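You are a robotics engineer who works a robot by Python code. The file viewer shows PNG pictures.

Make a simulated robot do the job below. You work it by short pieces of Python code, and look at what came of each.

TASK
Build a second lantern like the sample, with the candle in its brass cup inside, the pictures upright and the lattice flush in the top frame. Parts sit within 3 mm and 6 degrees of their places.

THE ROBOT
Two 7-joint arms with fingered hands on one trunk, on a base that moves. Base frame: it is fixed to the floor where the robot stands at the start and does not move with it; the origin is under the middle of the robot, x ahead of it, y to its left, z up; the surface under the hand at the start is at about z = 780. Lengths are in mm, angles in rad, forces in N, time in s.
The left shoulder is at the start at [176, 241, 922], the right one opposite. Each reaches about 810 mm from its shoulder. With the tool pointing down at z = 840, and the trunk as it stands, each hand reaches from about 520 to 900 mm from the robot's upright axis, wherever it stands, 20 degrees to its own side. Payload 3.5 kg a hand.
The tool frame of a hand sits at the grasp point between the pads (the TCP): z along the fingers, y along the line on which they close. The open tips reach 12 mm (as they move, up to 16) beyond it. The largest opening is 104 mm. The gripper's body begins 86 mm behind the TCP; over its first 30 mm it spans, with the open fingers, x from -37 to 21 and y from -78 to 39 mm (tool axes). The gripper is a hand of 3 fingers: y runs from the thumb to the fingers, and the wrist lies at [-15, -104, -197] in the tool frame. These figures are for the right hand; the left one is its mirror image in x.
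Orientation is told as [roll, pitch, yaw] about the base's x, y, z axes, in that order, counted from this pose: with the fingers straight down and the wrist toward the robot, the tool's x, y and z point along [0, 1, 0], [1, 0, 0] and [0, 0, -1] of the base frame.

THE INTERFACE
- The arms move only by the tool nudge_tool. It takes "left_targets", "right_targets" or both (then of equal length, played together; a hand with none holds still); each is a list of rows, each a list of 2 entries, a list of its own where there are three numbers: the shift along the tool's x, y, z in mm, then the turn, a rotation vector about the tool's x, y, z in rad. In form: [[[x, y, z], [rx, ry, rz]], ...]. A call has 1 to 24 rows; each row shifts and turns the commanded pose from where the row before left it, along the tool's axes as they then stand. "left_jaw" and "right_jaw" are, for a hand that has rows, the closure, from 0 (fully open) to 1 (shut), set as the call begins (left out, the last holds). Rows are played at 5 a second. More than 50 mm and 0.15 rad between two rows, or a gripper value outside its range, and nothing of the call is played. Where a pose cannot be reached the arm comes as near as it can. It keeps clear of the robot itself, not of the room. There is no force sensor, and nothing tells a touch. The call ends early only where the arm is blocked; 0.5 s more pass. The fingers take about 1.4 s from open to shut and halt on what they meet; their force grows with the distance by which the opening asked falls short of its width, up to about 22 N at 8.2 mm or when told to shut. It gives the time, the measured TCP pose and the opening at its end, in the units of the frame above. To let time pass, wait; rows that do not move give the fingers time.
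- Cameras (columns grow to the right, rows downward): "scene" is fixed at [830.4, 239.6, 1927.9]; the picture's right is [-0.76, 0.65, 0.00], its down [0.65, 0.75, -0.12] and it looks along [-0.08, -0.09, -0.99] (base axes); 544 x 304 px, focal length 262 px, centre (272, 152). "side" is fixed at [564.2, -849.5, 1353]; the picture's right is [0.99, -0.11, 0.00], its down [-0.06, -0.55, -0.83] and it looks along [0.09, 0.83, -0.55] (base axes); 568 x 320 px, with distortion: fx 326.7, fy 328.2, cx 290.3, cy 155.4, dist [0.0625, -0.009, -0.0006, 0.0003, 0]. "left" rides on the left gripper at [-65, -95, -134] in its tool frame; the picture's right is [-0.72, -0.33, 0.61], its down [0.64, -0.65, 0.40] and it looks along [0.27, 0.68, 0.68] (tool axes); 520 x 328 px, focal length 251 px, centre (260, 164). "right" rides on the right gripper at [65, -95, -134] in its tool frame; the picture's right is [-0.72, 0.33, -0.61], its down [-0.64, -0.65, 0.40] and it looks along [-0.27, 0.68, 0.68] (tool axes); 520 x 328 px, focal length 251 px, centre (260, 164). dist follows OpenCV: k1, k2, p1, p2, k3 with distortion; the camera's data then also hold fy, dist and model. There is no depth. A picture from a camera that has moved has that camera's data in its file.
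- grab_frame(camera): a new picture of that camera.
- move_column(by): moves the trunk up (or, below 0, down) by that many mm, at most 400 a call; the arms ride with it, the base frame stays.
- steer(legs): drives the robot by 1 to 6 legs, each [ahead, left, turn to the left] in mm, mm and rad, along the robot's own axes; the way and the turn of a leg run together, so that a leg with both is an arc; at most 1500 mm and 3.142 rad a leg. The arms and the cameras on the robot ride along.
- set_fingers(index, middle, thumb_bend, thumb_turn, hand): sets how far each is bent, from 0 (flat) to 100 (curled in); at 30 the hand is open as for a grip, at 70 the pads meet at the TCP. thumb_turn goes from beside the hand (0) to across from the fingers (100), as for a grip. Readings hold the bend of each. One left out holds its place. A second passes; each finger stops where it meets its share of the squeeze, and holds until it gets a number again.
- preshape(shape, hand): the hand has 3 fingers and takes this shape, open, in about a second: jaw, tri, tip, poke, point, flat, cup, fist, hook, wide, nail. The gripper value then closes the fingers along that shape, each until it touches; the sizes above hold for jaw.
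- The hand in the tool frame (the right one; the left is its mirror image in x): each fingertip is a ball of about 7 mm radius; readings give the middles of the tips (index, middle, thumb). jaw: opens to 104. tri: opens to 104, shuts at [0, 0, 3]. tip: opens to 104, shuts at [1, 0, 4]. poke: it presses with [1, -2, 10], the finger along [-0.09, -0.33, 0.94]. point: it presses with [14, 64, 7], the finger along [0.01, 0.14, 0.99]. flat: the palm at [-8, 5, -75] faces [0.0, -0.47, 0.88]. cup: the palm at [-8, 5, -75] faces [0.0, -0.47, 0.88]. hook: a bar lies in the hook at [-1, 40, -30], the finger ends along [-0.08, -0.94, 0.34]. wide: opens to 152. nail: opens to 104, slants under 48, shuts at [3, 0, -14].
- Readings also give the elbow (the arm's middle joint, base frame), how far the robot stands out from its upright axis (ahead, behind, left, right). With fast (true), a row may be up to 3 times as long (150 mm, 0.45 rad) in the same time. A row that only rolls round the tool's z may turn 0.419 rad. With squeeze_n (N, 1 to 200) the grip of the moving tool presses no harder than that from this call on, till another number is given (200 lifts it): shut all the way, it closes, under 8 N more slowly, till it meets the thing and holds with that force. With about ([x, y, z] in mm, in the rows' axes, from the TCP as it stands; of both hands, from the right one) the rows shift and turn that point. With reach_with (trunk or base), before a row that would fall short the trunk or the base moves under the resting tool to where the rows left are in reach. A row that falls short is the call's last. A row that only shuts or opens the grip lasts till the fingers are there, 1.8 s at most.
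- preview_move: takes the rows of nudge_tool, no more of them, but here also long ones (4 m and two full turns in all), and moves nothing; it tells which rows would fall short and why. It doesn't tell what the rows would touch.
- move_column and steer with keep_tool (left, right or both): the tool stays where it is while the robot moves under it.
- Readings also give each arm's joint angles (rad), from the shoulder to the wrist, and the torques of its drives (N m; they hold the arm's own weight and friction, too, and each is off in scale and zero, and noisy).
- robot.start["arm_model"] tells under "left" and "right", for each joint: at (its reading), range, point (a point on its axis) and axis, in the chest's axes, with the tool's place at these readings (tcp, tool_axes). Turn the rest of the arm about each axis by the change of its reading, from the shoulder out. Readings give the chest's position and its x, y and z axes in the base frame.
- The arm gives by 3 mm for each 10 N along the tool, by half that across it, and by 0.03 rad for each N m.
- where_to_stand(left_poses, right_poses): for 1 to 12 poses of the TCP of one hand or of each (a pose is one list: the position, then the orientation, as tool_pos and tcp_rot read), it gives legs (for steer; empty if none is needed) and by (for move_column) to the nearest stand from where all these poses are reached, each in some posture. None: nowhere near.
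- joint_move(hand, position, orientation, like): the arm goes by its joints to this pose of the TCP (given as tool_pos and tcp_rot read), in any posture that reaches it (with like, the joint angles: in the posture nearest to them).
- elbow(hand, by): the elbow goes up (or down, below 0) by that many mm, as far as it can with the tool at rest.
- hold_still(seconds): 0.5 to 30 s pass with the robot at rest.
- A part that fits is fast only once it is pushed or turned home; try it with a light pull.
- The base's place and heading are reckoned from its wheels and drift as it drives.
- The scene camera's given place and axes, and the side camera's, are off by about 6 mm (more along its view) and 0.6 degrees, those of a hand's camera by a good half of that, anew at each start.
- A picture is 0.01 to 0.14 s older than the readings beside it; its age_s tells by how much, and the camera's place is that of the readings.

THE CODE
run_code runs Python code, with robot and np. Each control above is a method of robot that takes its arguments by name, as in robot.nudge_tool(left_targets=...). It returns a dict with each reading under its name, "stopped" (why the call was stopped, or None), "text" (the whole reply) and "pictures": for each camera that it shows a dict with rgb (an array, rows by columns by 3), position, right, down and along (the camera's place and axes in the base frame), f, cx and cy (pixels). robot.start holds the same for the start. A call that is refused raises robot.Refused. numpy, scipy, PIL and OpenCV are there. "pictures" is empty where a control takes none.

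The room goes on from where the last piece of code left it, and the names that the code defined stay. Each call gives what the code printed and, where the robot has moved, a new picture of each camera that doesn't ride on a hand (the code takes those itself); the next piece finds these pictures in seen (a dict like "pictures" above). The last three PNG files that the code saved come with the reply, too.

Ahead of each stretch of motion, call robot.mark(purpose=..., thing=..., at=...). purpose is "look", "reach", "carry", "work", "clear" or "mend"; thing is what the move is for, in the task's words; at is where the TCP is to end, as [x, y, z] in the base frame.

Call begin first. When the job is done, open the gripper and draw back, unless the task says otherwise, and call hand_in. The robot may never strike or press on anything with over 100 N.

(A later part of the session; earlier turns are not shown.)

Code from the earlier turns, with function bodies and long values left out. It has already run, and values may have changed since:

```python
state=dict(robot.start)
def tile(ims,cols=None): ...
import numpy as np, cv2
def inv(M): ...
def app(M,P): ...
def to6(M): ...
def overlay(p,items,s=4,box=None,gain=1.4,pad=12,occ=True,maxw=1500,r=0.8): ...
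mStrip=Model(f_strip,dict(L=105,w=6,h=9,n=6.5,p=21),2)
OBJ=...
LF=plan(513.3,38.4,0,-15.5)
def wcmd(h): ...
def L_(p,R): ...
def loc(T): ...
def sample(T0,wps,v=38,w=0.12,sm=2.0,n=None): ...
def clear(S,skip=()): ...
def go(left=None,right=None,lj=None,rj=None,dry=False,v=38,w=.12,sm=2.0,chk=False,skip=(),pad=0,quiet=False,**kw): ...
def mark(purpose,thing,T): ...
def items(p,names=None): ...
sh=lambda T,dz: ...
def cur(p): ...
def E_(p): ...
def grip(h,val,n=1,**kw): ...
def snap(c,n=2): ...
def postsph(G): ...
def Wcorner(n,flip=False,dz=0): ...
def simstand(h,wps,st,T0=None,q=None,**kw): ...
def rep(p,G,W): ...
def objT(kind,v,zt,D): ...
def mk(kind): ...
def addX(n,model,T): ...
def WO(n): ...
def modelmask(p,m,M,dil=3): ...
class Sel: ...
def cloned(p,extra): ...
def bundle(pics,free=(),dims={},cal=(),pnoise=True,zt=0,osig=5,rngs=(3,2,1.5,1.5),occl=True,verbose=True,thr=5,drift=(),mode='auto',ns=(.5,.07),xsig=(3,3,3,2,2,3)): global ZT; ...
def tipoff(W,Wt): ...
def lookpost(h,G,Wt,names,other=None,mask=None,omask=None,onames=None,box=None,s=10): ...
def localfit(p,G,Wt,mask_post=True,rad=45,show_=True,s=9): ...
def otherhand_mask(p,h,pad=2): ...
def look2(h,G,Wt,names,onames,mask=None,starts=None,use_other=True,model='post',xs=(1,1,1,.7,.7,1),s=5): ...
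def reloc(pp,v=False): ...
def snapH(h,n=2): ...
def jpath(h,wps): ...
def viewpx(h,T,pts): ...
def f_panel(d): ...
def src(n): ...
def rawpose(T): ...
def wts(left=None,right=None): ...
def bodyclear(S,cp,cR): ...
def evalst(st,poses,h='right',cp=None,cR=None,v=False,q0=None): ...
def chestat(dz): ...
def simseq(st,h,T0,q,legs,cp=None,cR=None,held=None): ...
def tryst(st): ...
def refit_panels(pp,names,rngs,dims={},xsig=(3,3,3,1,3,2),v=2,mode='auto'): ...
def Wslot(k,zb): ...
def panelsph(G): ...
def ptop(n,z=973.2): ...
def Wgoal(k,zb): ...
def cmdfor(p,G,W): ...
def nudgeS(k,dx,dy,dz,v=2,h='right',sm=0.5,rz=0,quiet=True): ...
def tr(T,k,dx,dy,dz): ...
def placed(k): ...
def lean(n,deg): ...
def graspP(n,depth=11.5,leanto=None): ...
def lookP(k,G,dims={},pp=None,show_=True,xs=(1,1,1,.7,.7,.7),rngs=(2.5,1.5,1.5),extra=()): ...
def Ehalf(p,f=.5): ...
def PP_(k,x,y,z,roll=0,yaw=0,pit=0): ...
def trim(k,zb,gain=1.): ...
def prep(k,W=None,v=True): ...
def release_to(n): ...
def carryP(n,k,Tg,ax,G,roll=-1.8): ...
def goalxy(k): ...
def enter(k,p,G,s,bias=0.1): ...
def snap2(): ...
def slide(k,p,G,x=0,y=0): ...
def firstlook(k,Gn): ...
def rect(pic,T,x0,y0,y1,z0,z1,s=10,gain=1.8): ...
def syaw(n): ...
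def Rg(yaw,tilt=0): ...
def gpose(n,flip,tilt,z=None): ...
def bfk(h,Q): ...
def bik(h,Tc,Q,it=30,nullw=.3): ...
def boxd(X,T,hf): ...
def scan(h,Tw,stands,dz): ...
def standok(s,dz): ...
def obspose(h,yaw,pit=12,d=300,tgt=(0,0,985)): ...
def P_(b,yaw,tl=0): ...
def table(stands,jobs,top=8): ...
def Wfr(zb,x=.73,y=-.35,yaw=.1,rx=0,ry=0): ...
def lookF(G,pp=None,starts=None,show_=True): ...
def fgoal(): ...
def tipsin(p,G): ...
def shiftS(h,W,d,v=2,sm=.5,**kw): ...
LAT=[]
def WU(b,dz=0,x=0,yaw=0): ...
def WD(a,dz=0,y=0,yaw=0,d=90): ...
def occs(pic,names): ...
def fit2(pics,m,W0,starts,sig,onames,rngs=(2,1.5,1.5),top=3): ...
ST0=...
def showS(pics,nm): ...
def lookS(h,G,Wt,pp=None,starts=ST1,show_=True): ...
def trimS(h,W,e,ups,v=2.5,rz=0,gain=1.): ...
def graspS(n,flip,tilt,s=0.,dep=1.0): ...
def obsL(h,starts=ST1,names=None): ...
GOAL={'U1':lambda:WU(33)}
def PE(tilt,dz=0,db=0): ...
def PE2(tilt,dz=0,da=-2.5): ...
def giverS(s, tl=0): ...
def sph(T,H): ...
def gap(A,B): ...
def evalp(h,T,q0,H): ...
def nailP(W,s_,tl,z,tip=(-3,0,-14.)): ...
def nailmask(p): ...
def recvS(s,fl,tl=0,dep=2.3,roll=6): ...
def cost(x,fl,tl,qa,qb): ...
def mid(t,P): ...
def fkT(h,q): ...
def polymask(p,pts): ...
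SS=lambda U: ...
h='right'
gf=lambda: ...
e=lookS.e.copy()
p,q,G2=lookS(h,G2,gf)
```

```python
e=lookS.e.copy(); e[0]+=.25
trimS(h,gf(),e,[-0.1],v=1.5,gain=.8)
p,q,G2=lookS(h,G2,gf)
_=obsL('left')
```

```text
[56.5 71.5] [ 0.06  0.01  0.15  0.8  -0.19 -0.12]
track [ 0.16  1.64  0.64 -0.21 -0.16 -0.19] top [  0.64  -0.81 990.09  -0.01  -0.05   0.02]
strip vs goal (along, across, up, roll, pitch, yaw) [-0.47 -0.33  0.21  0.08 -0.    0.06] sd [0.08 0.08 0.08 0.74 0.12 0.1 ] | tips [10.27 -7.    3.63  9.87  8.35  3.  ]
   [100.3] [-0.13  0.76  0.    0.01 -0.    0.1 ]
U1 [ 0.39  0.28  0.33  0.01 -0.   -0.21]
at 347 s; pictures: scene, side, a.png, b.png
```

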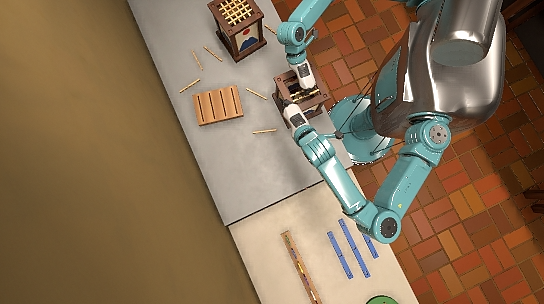

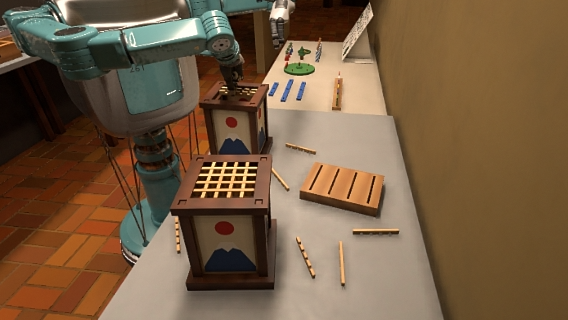

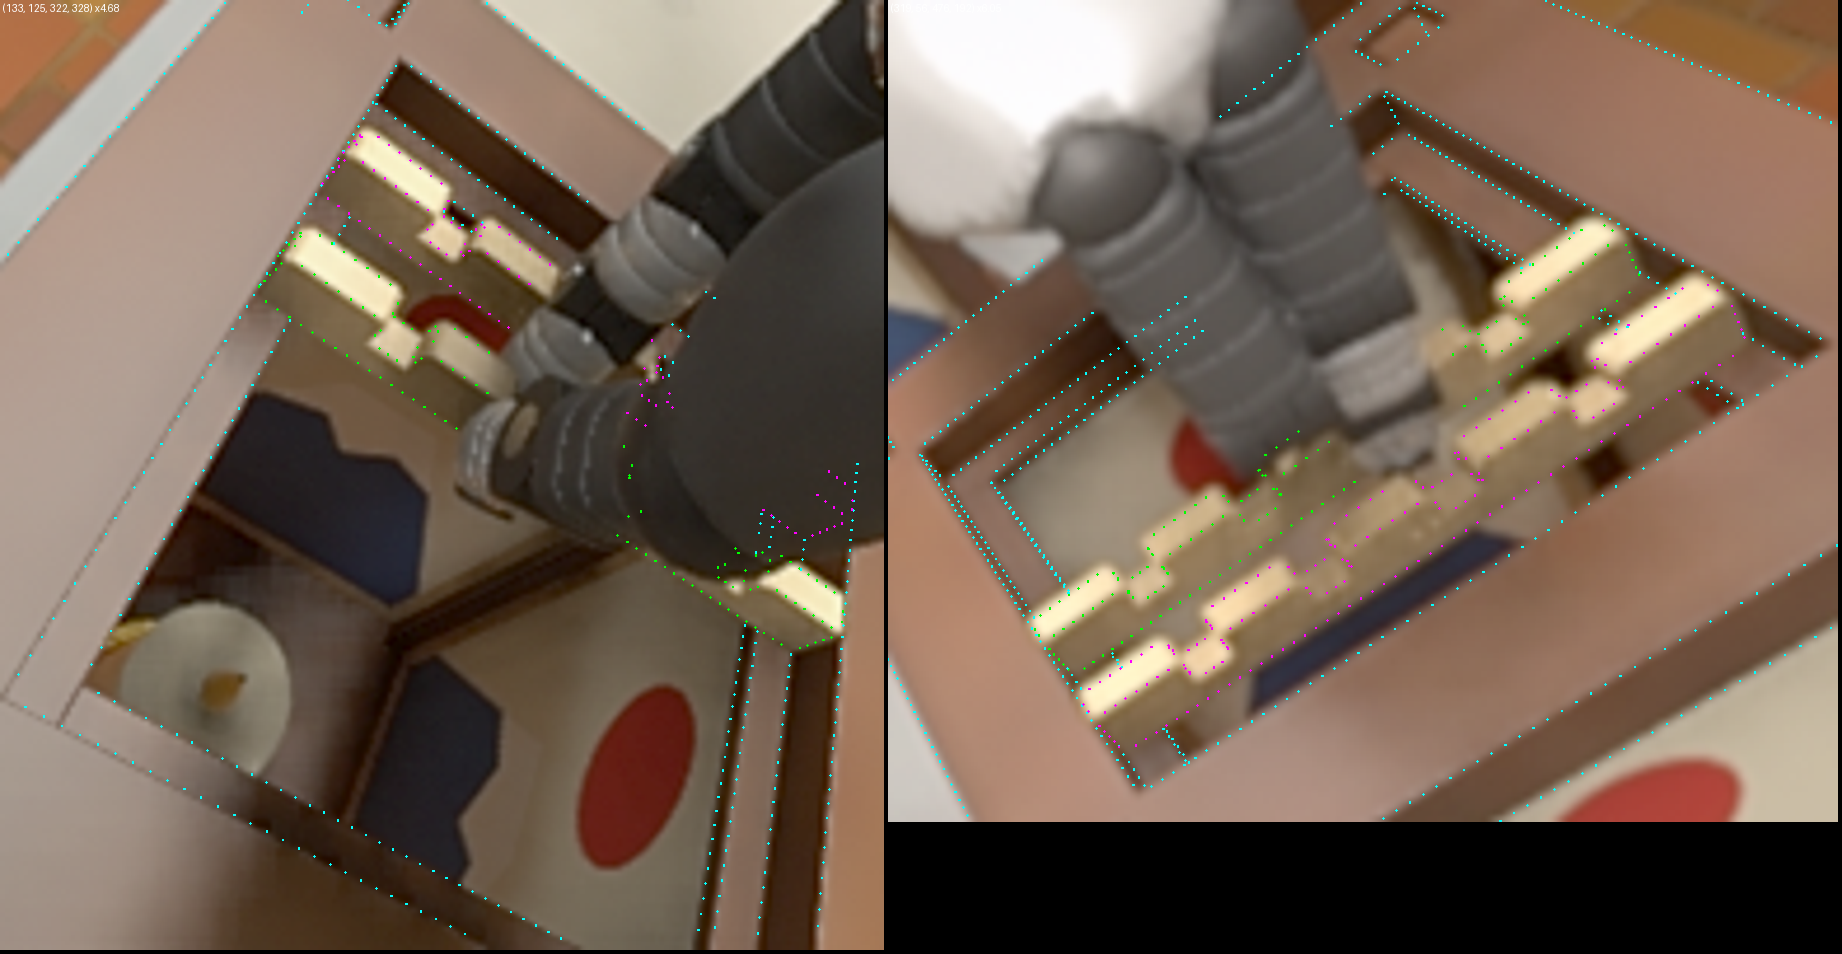

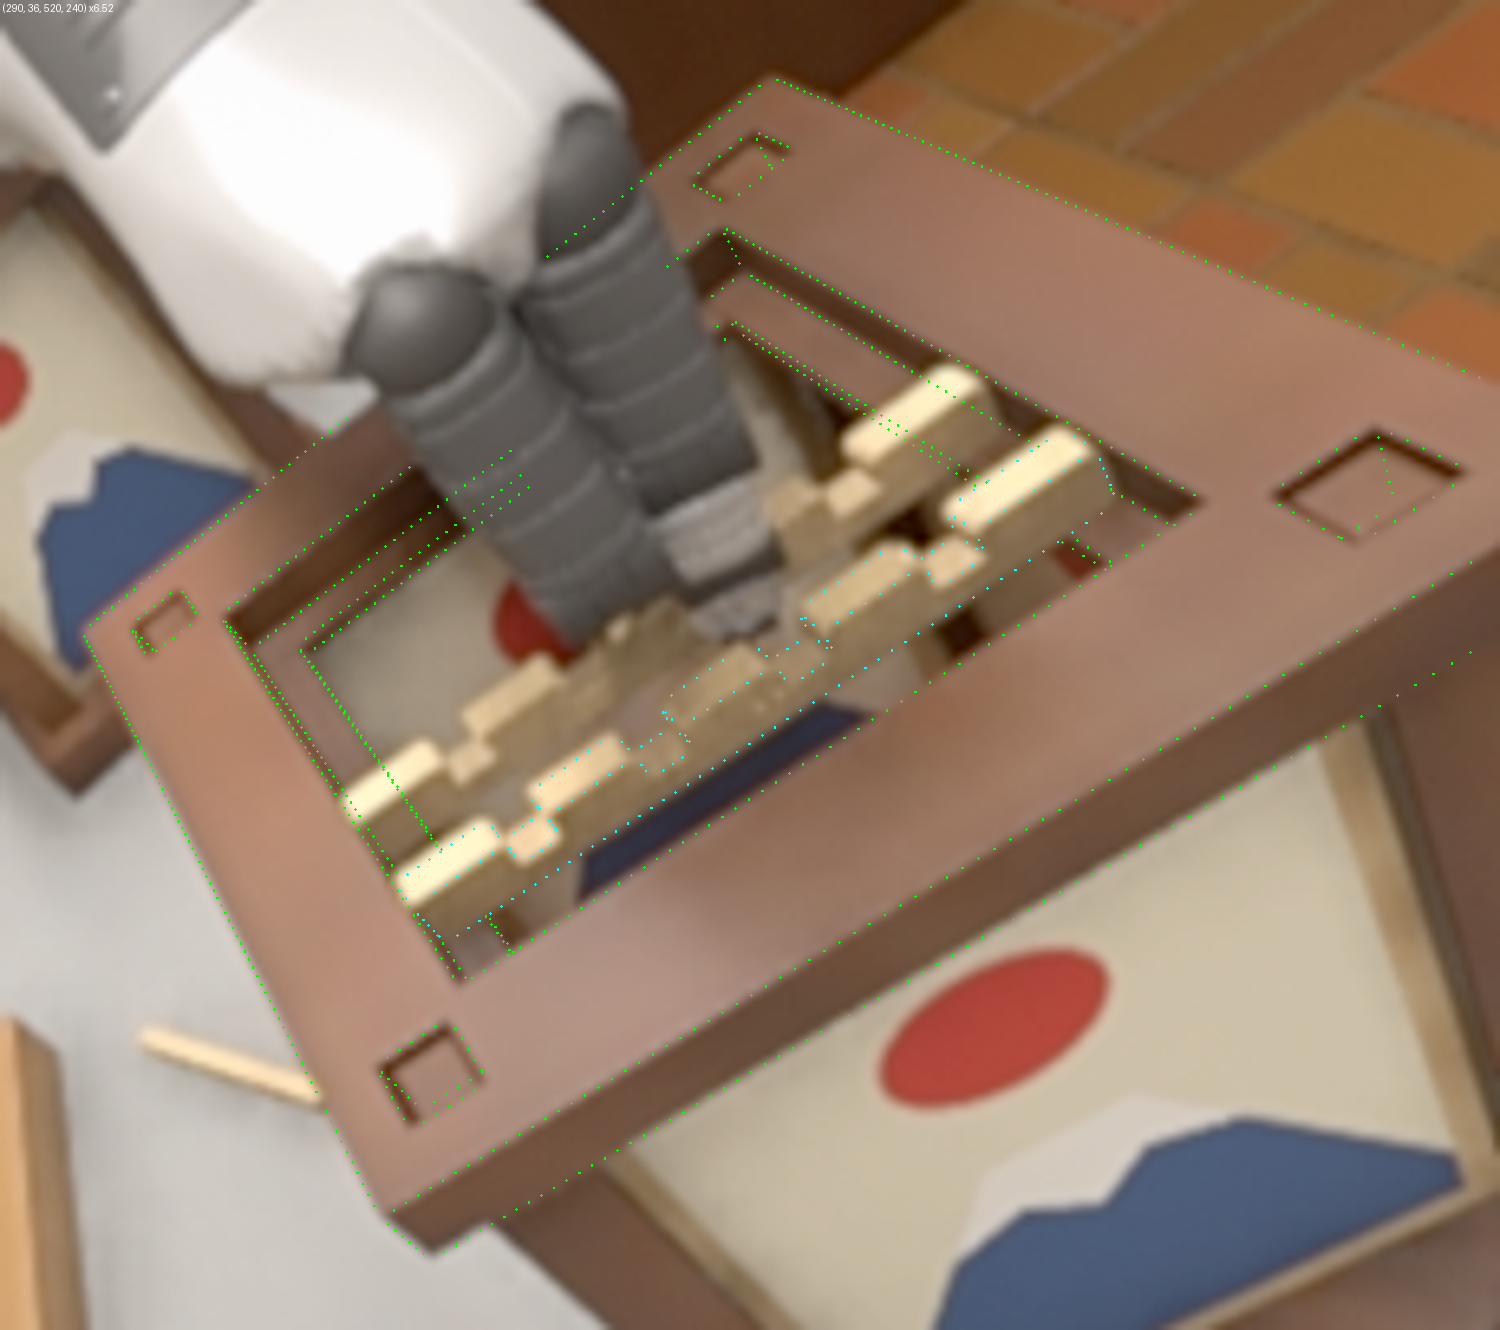

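```python
addX('U2','strip',WO('h')); LAT.append('U2'); GOAL['U2']=lambda:WU(11,yaw=180)
T0=wcmd('right'); mark('clear','notch-up lattice strip',sh(T0,25))
grip('right',0.93)
go(right=[(sh(T0,5),2),(sh(T0,25),10)],sm=.8)
print(np.array(state['right_fingertips']).ravel())
_=obsL('left')
```

```text
right at [ -8.45   7.58 991.7 ] rpy [ 2.69 -4.53 86.68] err(tool) [ 0.15  0.    0.91 -0.07 -0.05 -0.23] open 7.5 q [ 1.76  0.1  -1.47  1.21  2.18 -1.31 -1.03] elb [-247. -223. 1152.]
tips [  2.   11.4   4.9  -9.   -4.3 -48.    0.3 -12.    2.6] bend [65.0, 94.0, 66.0, 100.0]
right at [  -9.86    8.4  1016.7 ] rpy [ 2.64 -4.58 86.62] err(tool) [ 1.6   0.73  1.04 -0.13 -0.11 -0.17] open 7.5 q [ 1.8   0.1  -1.44  1.2   2.19 -1.35 -1.  ] elb [-247. -223. 1165.]
[  2.   11.4   4.9  -9.6  -3.5 -46.7   0.3 -12.    2.6]
   [108.] [-0.04 -0.01  0.    0.01 -0.   -0.01]
U1 [ 0.37  0.26  0.33  0.01 -0.   -0.22]
   [83.4] [ 0.02 -0.66  0.    0.   -0.    0.02]
U2 [-0.57 -0.47  0.33  0.   -0.    0.13]
at 350 s; pictures: scene, side, b.png
```

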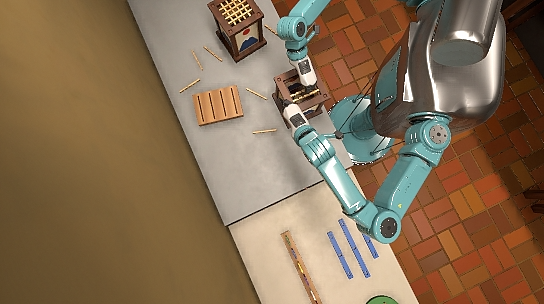

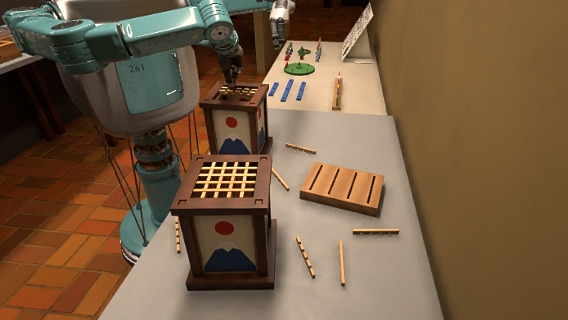

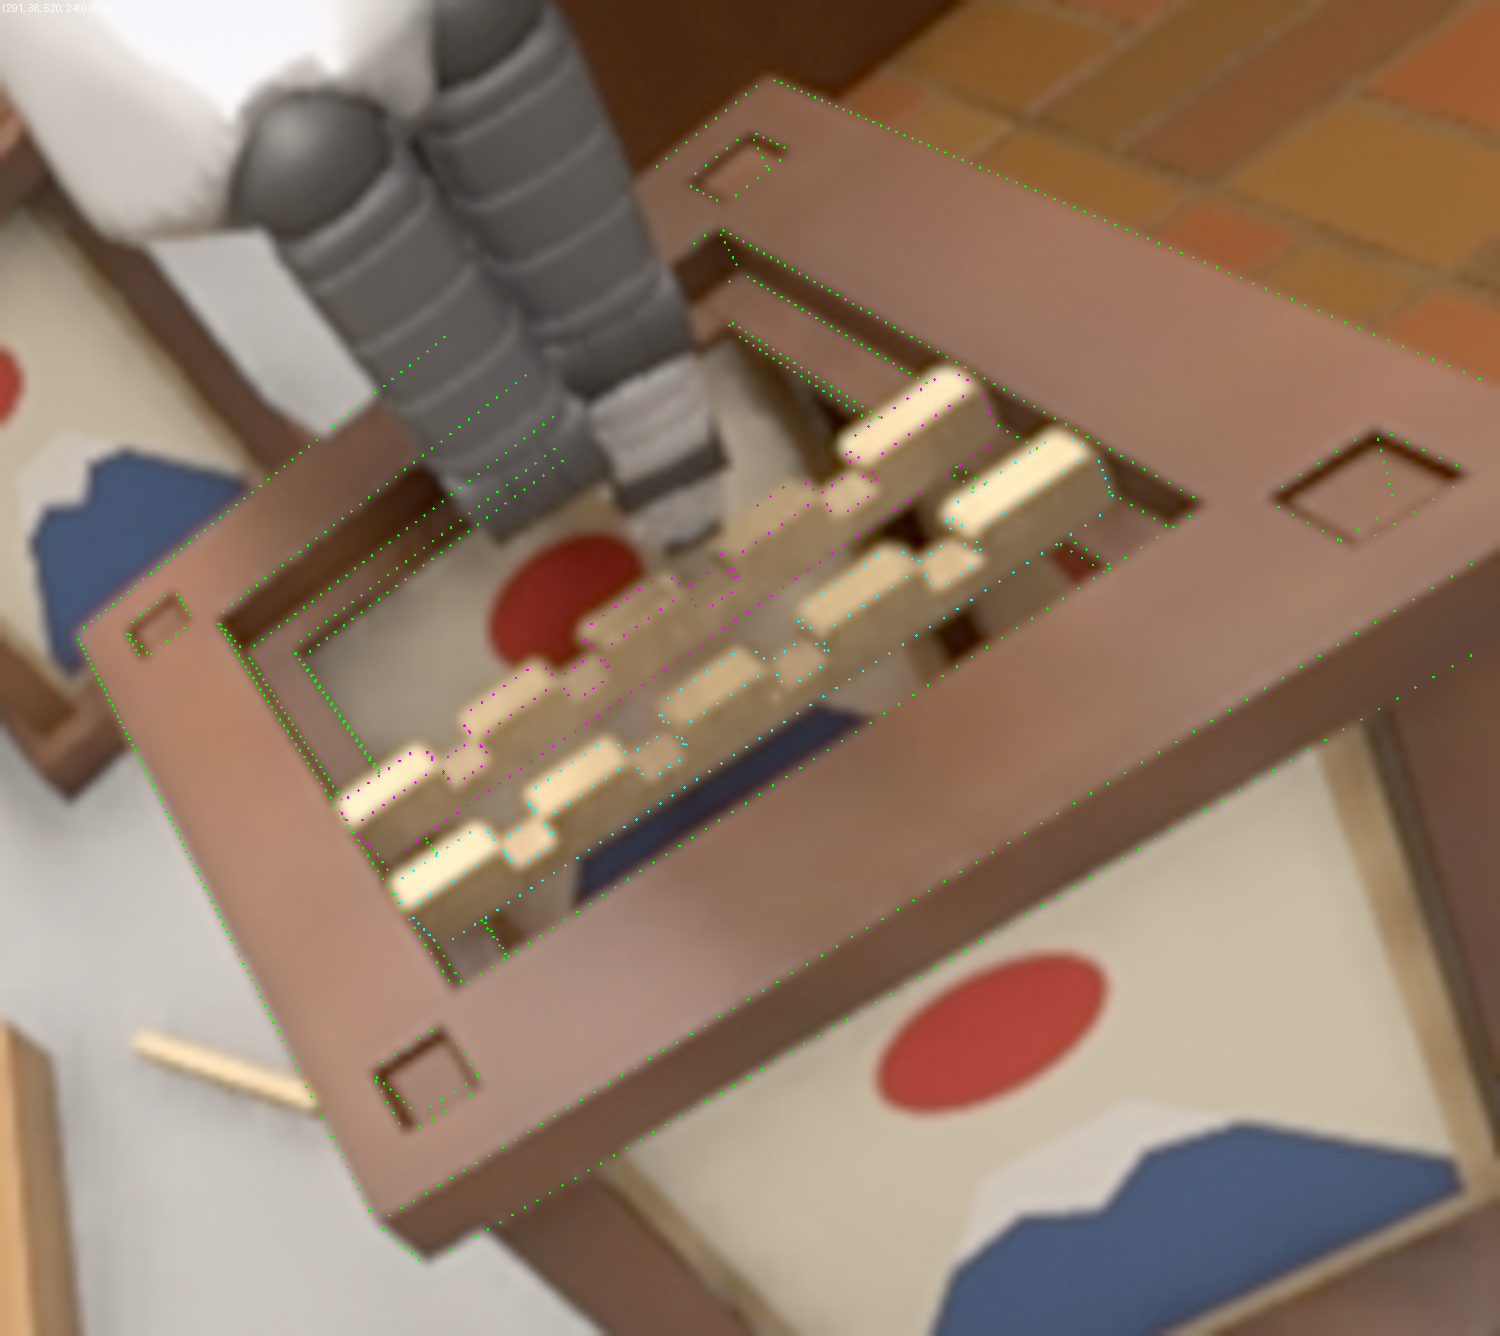

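```python
for n in ['s3','s4','s5','s6','s7','s8']: print(n,to6(loc(WO(n))),OBJ[n][0])
Tg8=WO('s8')@recvS(-11,-1,dep=2.8); print(to6(loc(Tg8)),loc(Tg8)[:3,:3].round(2))
wr=[sh(wcmd('right'),20),L_([-60,-280,1060],Rg(40)),sh(Tg8,190),(sh(Tg8,32),30)]
go(right=wr,dry=True)
```

```text
s3 [184.02  51.59 786.5  177.75 -28.39  -0.  ] stripD
s4 [ 144.41 -117.83  786.5   161.11  -80.27   -0.  ] stripD
s5 [ 402.61 -280.01  786.5   179.34   15.37    0.  ] stripD
s6 [ 324.85 -379.47  786.5   131.35 -123.08   -0.  ] stripD
s7 [ 247.58 -375.9   786.5     0.      0.    -63.95] stripU
s8 [ -50.85 -357.22  786.5     0.      0.    -62.68] stripU
[ -56.24 -347.62  793.02   91.9   150.93    7.91] [[-0.46  0.88  0.09]
 [ 0.89  0.46  0.05]
 [ 0.    0.1  -0.99]]
right 18 rows ikerr 0 margin (np.float64(0.5), 2, 0) q [ 1.42  0.8  -1.47  1.2   2.   -0.82 -0.95] elb [-422. -342. 1073.] {('lantern', 'hand'): (24, 0, 12), ('sample', 'hand'): (26, 17, 10)}
arm-arm 88.0
every row is in reach
at 350 s; pictures: scene, side
```

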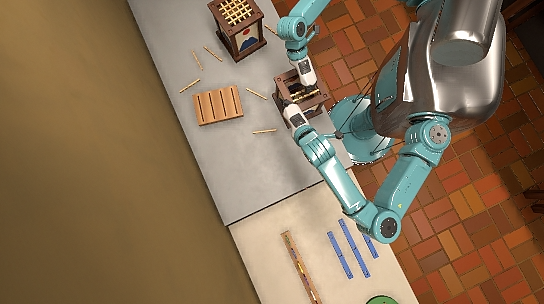

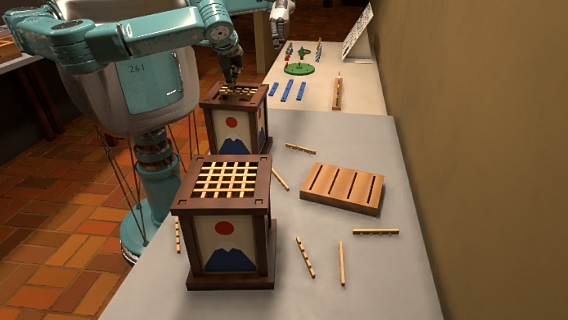

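```python
mark('reach','third notch-up lattice strip',Tg8)
go(right=wr,rj=0.82)
A1=snap('right',5)
print('before',to6(loc(WO('s8'))))
Wf=fit2([A1],mStrip,WO('s8'),[[x,y,0,0,0,rz] for x in(-4,0,4) for y in(-3,0,3) for rz in(-2,2)],(3,3,.05,.05,.05,2),[],top=4); addX('t8','strip',Wf); print(to6(loc(Wf)))
print(tipsin(A1,inv(cur(A1))@Wf))
tile([overlay(A1,items(A1,['t8']),5,gain=1.4,pad=20),overlay(A1,items(A1,['t8','sbase','sframe']),1.5,box=(0,0,520,328))]).save('a.png')
```

```text
right at [ -55.9 -346.   823.3] rpy [ 0.11 -6.13 27.49] err(tool) [ 1.28  0.86  1.81 -0.13  0.13 -0.16] open 21.2 q [ 1.44  0.79 -1.51  1.19  2.05 -0.81 -0.97] elb [-420. -339. 1077.]
before [ -50.85 -357.22  786.5     0.      0.    -62.68]
   [86.7] [-0.5  -0.62  0.   -0.   -0.   -0.18]
   [54.] [-0.49 -1.6  -0.    0.    0.   -1.64]
   [51.4] [ 3.77 -0.54  0.   -0.   -0.   -0.06]
   [50.3] [ 4.89 -0.49  0.   -0.    0.    0.03]
[ -51.62 -357.06  786.51   -0.     -0.    -62.86]
[[-12.51  17.53  34.78]
 [-11.25 -15.29  32.36]]
at 354 s; pictures: scene, side, a.png
```

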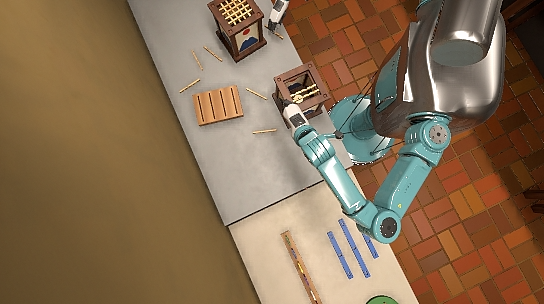

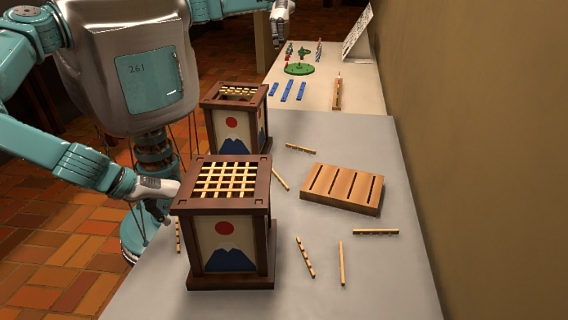

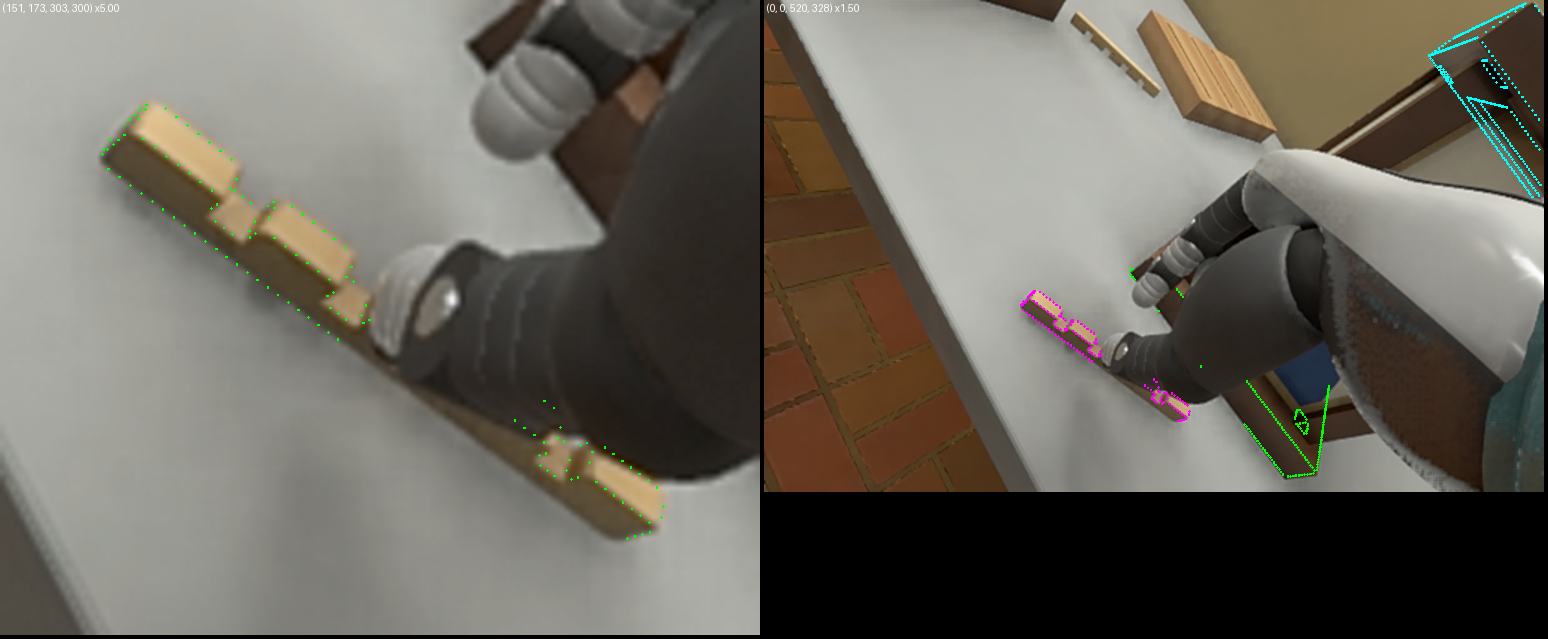

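```python
Tg=E_(A1)@Wf@recvS(-11,-1,dep=2.7,roll=5)
go(right=[(sh(Tg,8),12),(Tg,4)],sm=1.5)
A2=snap('right',5)
Wf2=fit2([A2],mStrip,Wf,[[x,y,0,0,0,0] for x in(-1.5,0,1.5) for y in(-1,0,1)],(2,2,.3,.05,.05,1),[],top=2); addX('t8','strip',Wf2)
TC0=np.array([[0.5,8,4.5],[0,-8,3.4]])
print('open',tipsin(A2,inv(cur(A2))@Wf2).ravel(),'closed',app(inv(Wf2)@cur(A2),TC0).ravel())
overlay(A2,items(A2,['t8']),5,gain=1.4,pad=20).save('a.png')
```

```text
right at [ -57.57 -348.72  794.2 ] rpy [ 0.   -5.1  27.37] err(tool) [ 0.22  0.07  0.27 -0.22  0.16 -0.33] open 21.1 q [ 1.4   0.75 -1.53  1.12  2.07 -0.78 -1.04] elb [-412. -338. 1069.]
   [61.6] [ 0.4  -0.45  0.15 -0.   -0.    0.03]
   [51.9] [-0.07 -0.4   0.11 -0.   -0.    0.07]
open [-12.22  15.49   4.78 -11.   -17.37   2.94] closed [-11.79   7.76   3.68 -11.23  -8.28   3.36]
at 355 s; pictures: scene, side, a.png
```

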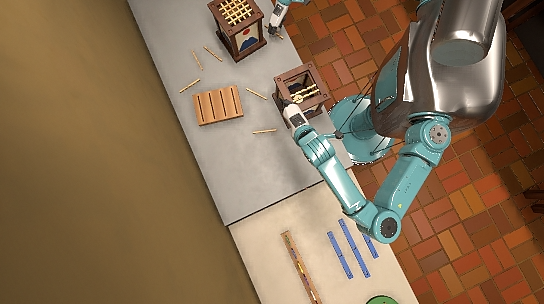

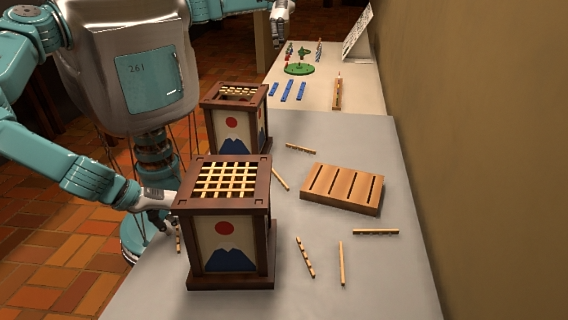

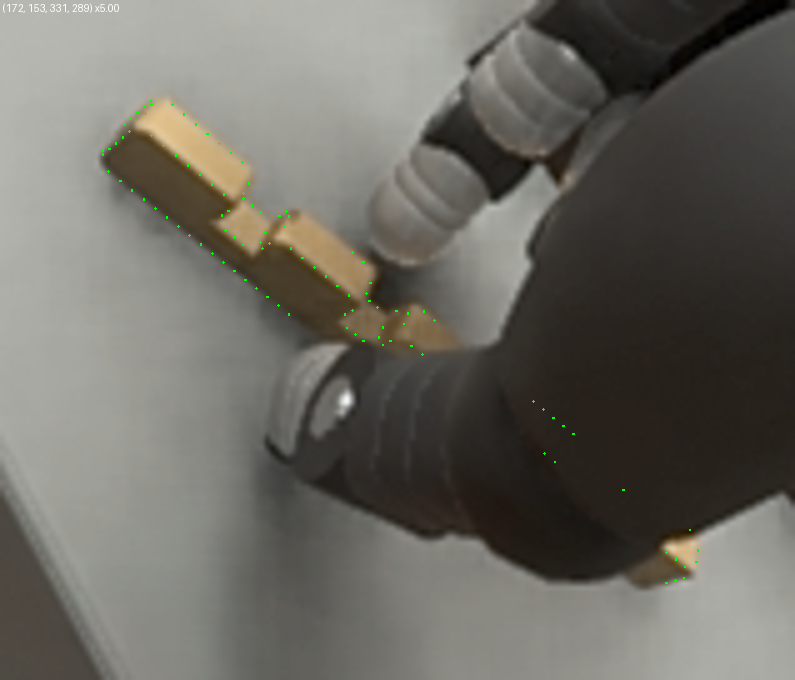

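```python
shiftS('right',Wf2,[.4,.2,-.8])
grip('right',1.0,squeeze_n=3)
A3=snap('right',5); G3=inv(cur(A3))@Wf2; print(tipsin(A3,G3).ravel())
mark('carry','third notch-up lattice strip',WU(-11)@inv(G3))
go(right=[(sh(wcmd('right'),5),3),(sh(wcmd('right'),16),8)],sm=1)
A4=snap('right',5)
W4=fit2([A4],mStrip,cur(A4)@G3,[[x,y,0,rx,0,rz] for x in(-1,1) for y in(-1,1) for rx in(0,) for rz in(-2,0,2)],(1.5,1.5,1,3,1.5,2),[],top=3); addX('h','strip',W4); G3=inv(cur(A4))@W4
print(tipsin(A4,G3).ravel(),to6(loc(W4)))
overlay(A4,items(A4,['h']),5,gain=1.4,pad=20).save('a.png')
```

```text
right at [ -57.58 -349.04  794.2 ] rpy [ 0.   -4.98 27.37] err(tool) [ 0.34 -0.21 -0.56 -0.11  0.16 -0.33] open 0.1 q [ 1.4   0.75 -1.53  1.11  2.07 -0.78 -1.04] elb [-411. -336. 1066.]
tips [  0.7   8.3   4.7  -7.7  -2.8 -48.4  -0.4  -7.9   3.8] bend [67.0, 94.0, 70.0, 100.0]
[-11.75   8.07   3.58 -10.6   -8.14   3.06]
right at [ -55.91 -347.99  809.3 ] rpy [ 0.   -5.1  27.37] err(tool) [ 0.51  1.66  0.51 -0.22  0.16 -0.33] open 0.1 q [ 1.42  0.77 -1.53  1.15  2.05 -0.8  -1.  ] elb [-413. -338. 1072.]
   [55.3] [-1.06  1.62 -0.37 -0.01  0.53  4.43]
   [42.6] [-0.32  1.05  0.26 -0.04 -1.71  2.53]
   [35.9] [-0.75 -0.79 -0.03  1.85 -0.73  0.44]
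[-10.77   6.43   4.58 -10.82  -9.38   3.5 ] [ -49.94 -355.91  800.25    0.31    0.51  -58.38]
at 358 s; pictures: scene, side, a.png
```

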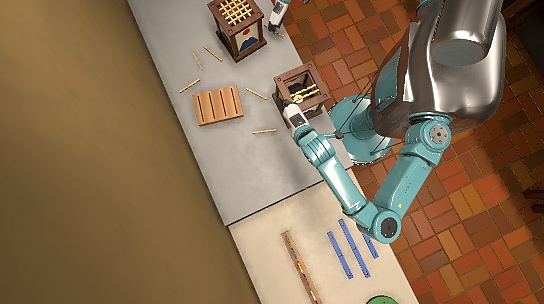

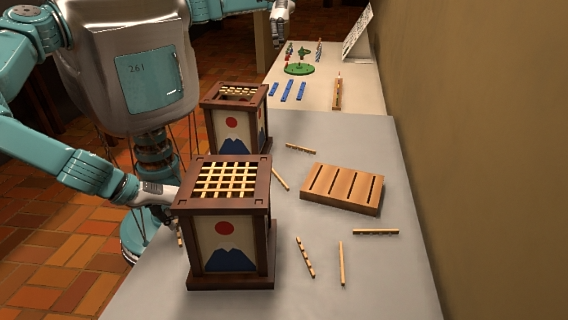

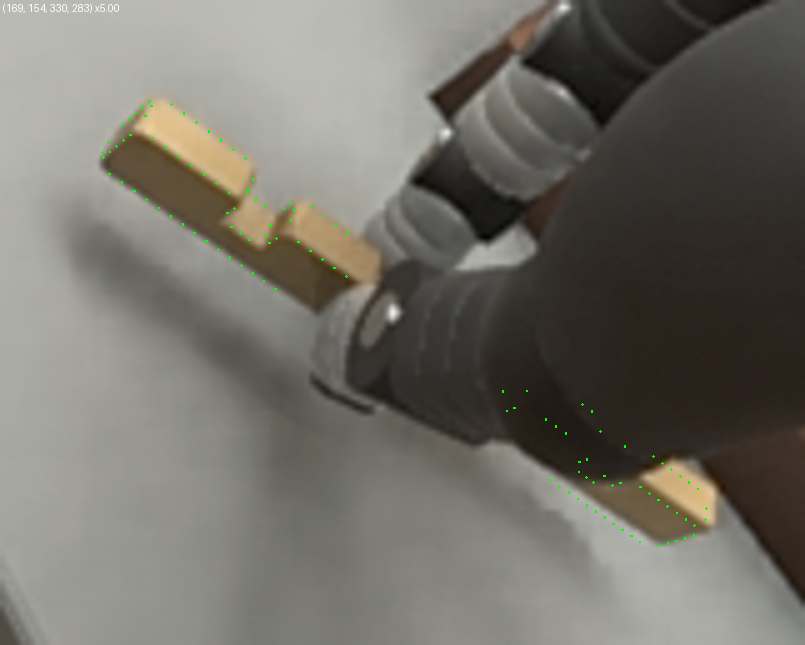

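```python
W4=fit2([A4],mStrip,W4,[[0,y,0,0,ry,rz] for y in(0,1) for ry in(-2,0,2) for rz in(0,2,4)],(1.5,1.5,1,3,1.5,2),[],top=3); addX('h','strip',W4); G3=inv(cur(A4))@W4
print(tipsin(A4,G3).ravel(),to6(loc(W4)))
overlay(A4,items(A4,['h']),5,gain=1.4,pad=20).save('a.png')
Thov=WU(-11,17.5)@inv(G3); print(to6(loc(Thov)),loc(Thov)[:3,:3].round(2))
def stripclear(h,wps,G): print([round(min(v.min() for v in clear(np.c_[app(U@G,[[s,0,0] for s in np.linspace(-53,53,9)]),[6]*9]).values())) for U in sample(wcmd(h),wps)])
wr=[sh(wcmd('right'),200),L_([-30,-160,1050],Rg(70)),(sh(Thov,28),30),(Thov,12)]
go(right=wr,dry=True); stripclear('right',wr,G3)
```

```text
[79.5] [ 0.01  0.02  0.94 -0.02 -1.18  0.13]
   [77.1] [ 0.09  0.28  0.59 -0.11 -1.6  -0.18]
   [68.5] [-0.17  0.5   0.31 -0.05  0.52  1.44]
[-10.68   6.43   3.87 -10.79  -9.37   2.78] [ -49.92 -355.91  801.18   -0.31   -0.55  -58.25]
[  -9.55  -12.72 1008.69   -6.88 -179.27   -7.82] [[-1.    0.08 -0.  ]
 [ 0.08  0.99  0.09]
 [ 0.01  0.09 -1.  ]]
right 21 rows ikerr 0 margin (np.float64(0.56), 2, 18) q [ 1.76  0.17 -1.41  1.25  2.15 -1.33 -1.02] elb [-257. -241. 1153.] {('table', 'hand'): (27, 0, 20), ('sample', 'hand'): (27, 2, 13), ('lantern', 'hand'): (7, 20, 20)}
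arm-arm 102.0
every row is in reach
[25, 31, 31, 31, 31, 29, 25, 21, 26, 50, 82, 90, 70, 52, 41, 38, 35, 28, 17, 9, 6]
at 358 s; pictures: scene, side, a.png
```

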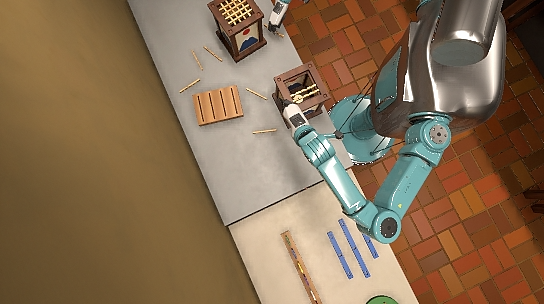

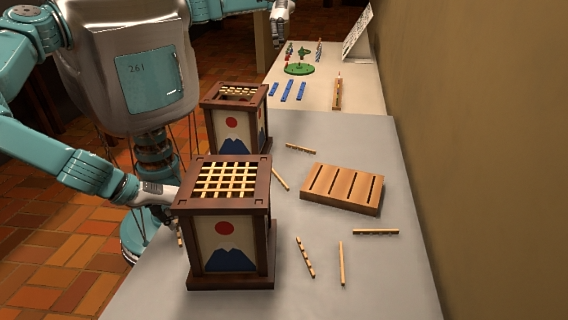

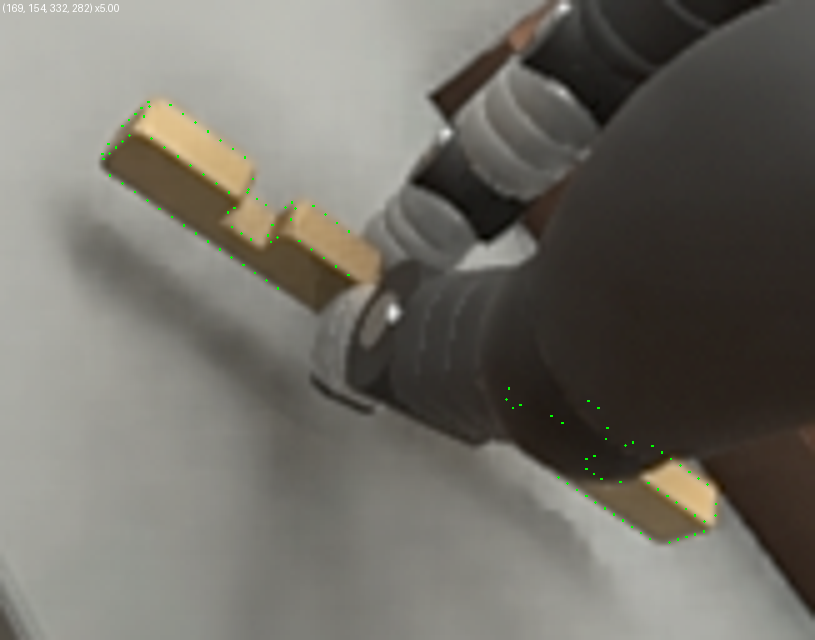

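```python
T1=sh(wcmd('right'),200); T1[:3,3]+=LF[:3,:3]@[-5,18,0]
wr=[T1,L_([-30,-160,1050],Rg(70)),(sh(Thov,28),30),(Thov,12)]
stripclear('right',wr,G3)
go(right=wr)
h='right'; gf=lambda:WU(-11)
p,q,G3=lookS(h,G3,gf,starts=ST0)
```

```text
[25, 31, 32, 32, 33, 31, 26, 22, 30, 56, 86, 88, 70, 52, 41, 38, 35, 28, 17, 9, 6]
right at [  -9.54  -12.13 1007.5 ] rpy [ 0.4  -4.81 85.59] err(tool) [ 0.02  0.48  1.23  0.16 -0.21 -0.01] open 0.1 q [ 1.78  0.17 -1.46  1.26  2.19 -1.3  -1.03] elb [-260. -246. 1158.]
   [72.6 66.5] [ 0.35  0.25 -0.37 -0.31 -0.14  0.1 ]
   [41.6 66.5] [ 0.36  0.73  0.04 -0.49 -0.86  0.93]
   [56.9 43.9] [-0.41 -2.27  3.04  0.94 -0.34 -0.01]
track [ 0.54  2.03  1.22  0.03 -0.3  -0.07] top [  0.68  -0.24 990.01  -0.04  -0.08   0.06]
strip vs goal (along, across, up, roll, pitch, yaw) [-0.18  2.38 16.16 -0.35 -0.43  0.06] sd [0.09 0.07 0.08 0.69 0.12 0.1 ] | tips [-11.     6.18   4.3  -11.15  -9.62   3.12]
at 362 s; pictures: scene, side, a.png
```

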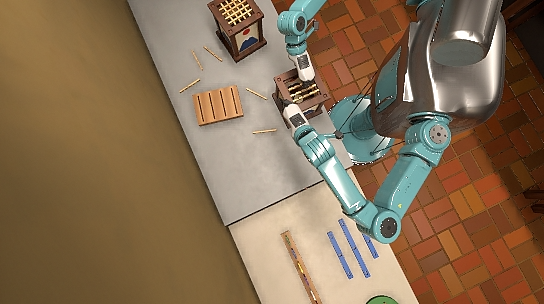

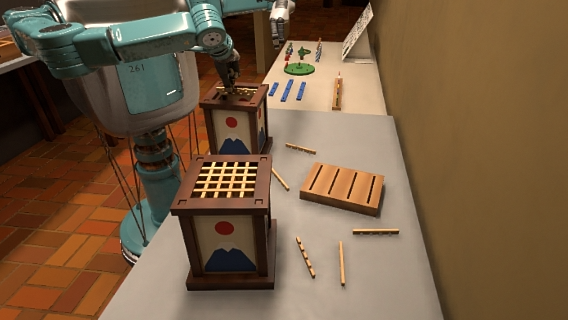

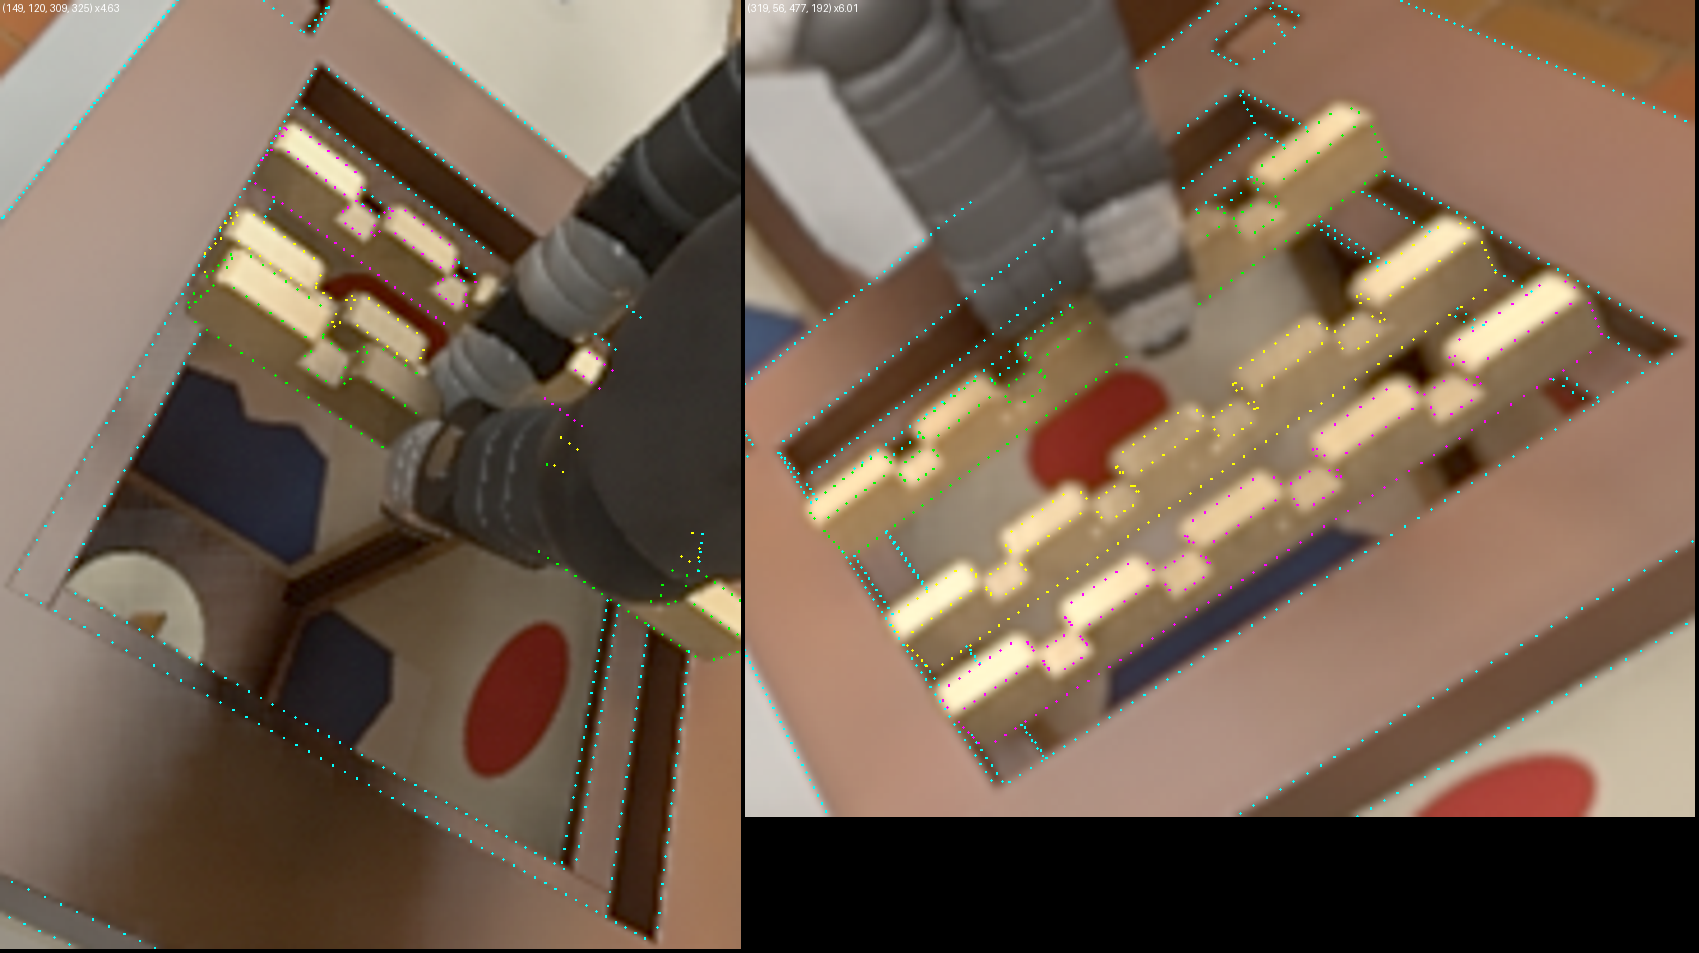

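```python
def latoff(names):
    Ti=inv(WO('top')); o=[]
    for n in names:
        M=Ti@WO(n); G=Ti@GOAL[n](); o.append(np.r_[(M-G)[:2,3],to6(M@inv(G))[5]])
    return np.array(o)
print(latoff(LAT))
def WUm(b,dz=0,yaw=0):
    o=latoff([n for n in LAT if n[0]=='U']).mean(0); return WU(b+o[1],dz,o[0],yaw+o[2])
gf=lambda:WUm(-11)
go(right=[(E_(p)@WUm(-11,13)@inv(G3),2)],sm=.5,quiet=True)
p,q,G3=lookS(h,G3,gf); print(latoff(LAT))
```

```text
[[ 0.24  0.23 -0.3 ]
 [ 0.42  0.43  0.05]]
   [70.7 69.8] [-0.07  0.04  0.02  0.03 -0.   -0.05]
track [ 0.41  1.11  0.8   0.15 -0.3  -0.23] top [  0.67  -0.23 990.06  -0.05  -0.07   0.02]
strip vs goal (along, across, up, roll, pitch, yaw) [-0.01 -0.91 13.31 -0.09 -0.01  0.11] sd [0.08 0.07 0.08 0.69 0.12 0.11] | tips [-10.94   6.13   4.28 -11.07  -9.66   3.11]
[[ 0.23  0.21 -0.27]
 [ 0.42  0.42  0.09]]
at 363 s; pictures: scene, side, a.png
```

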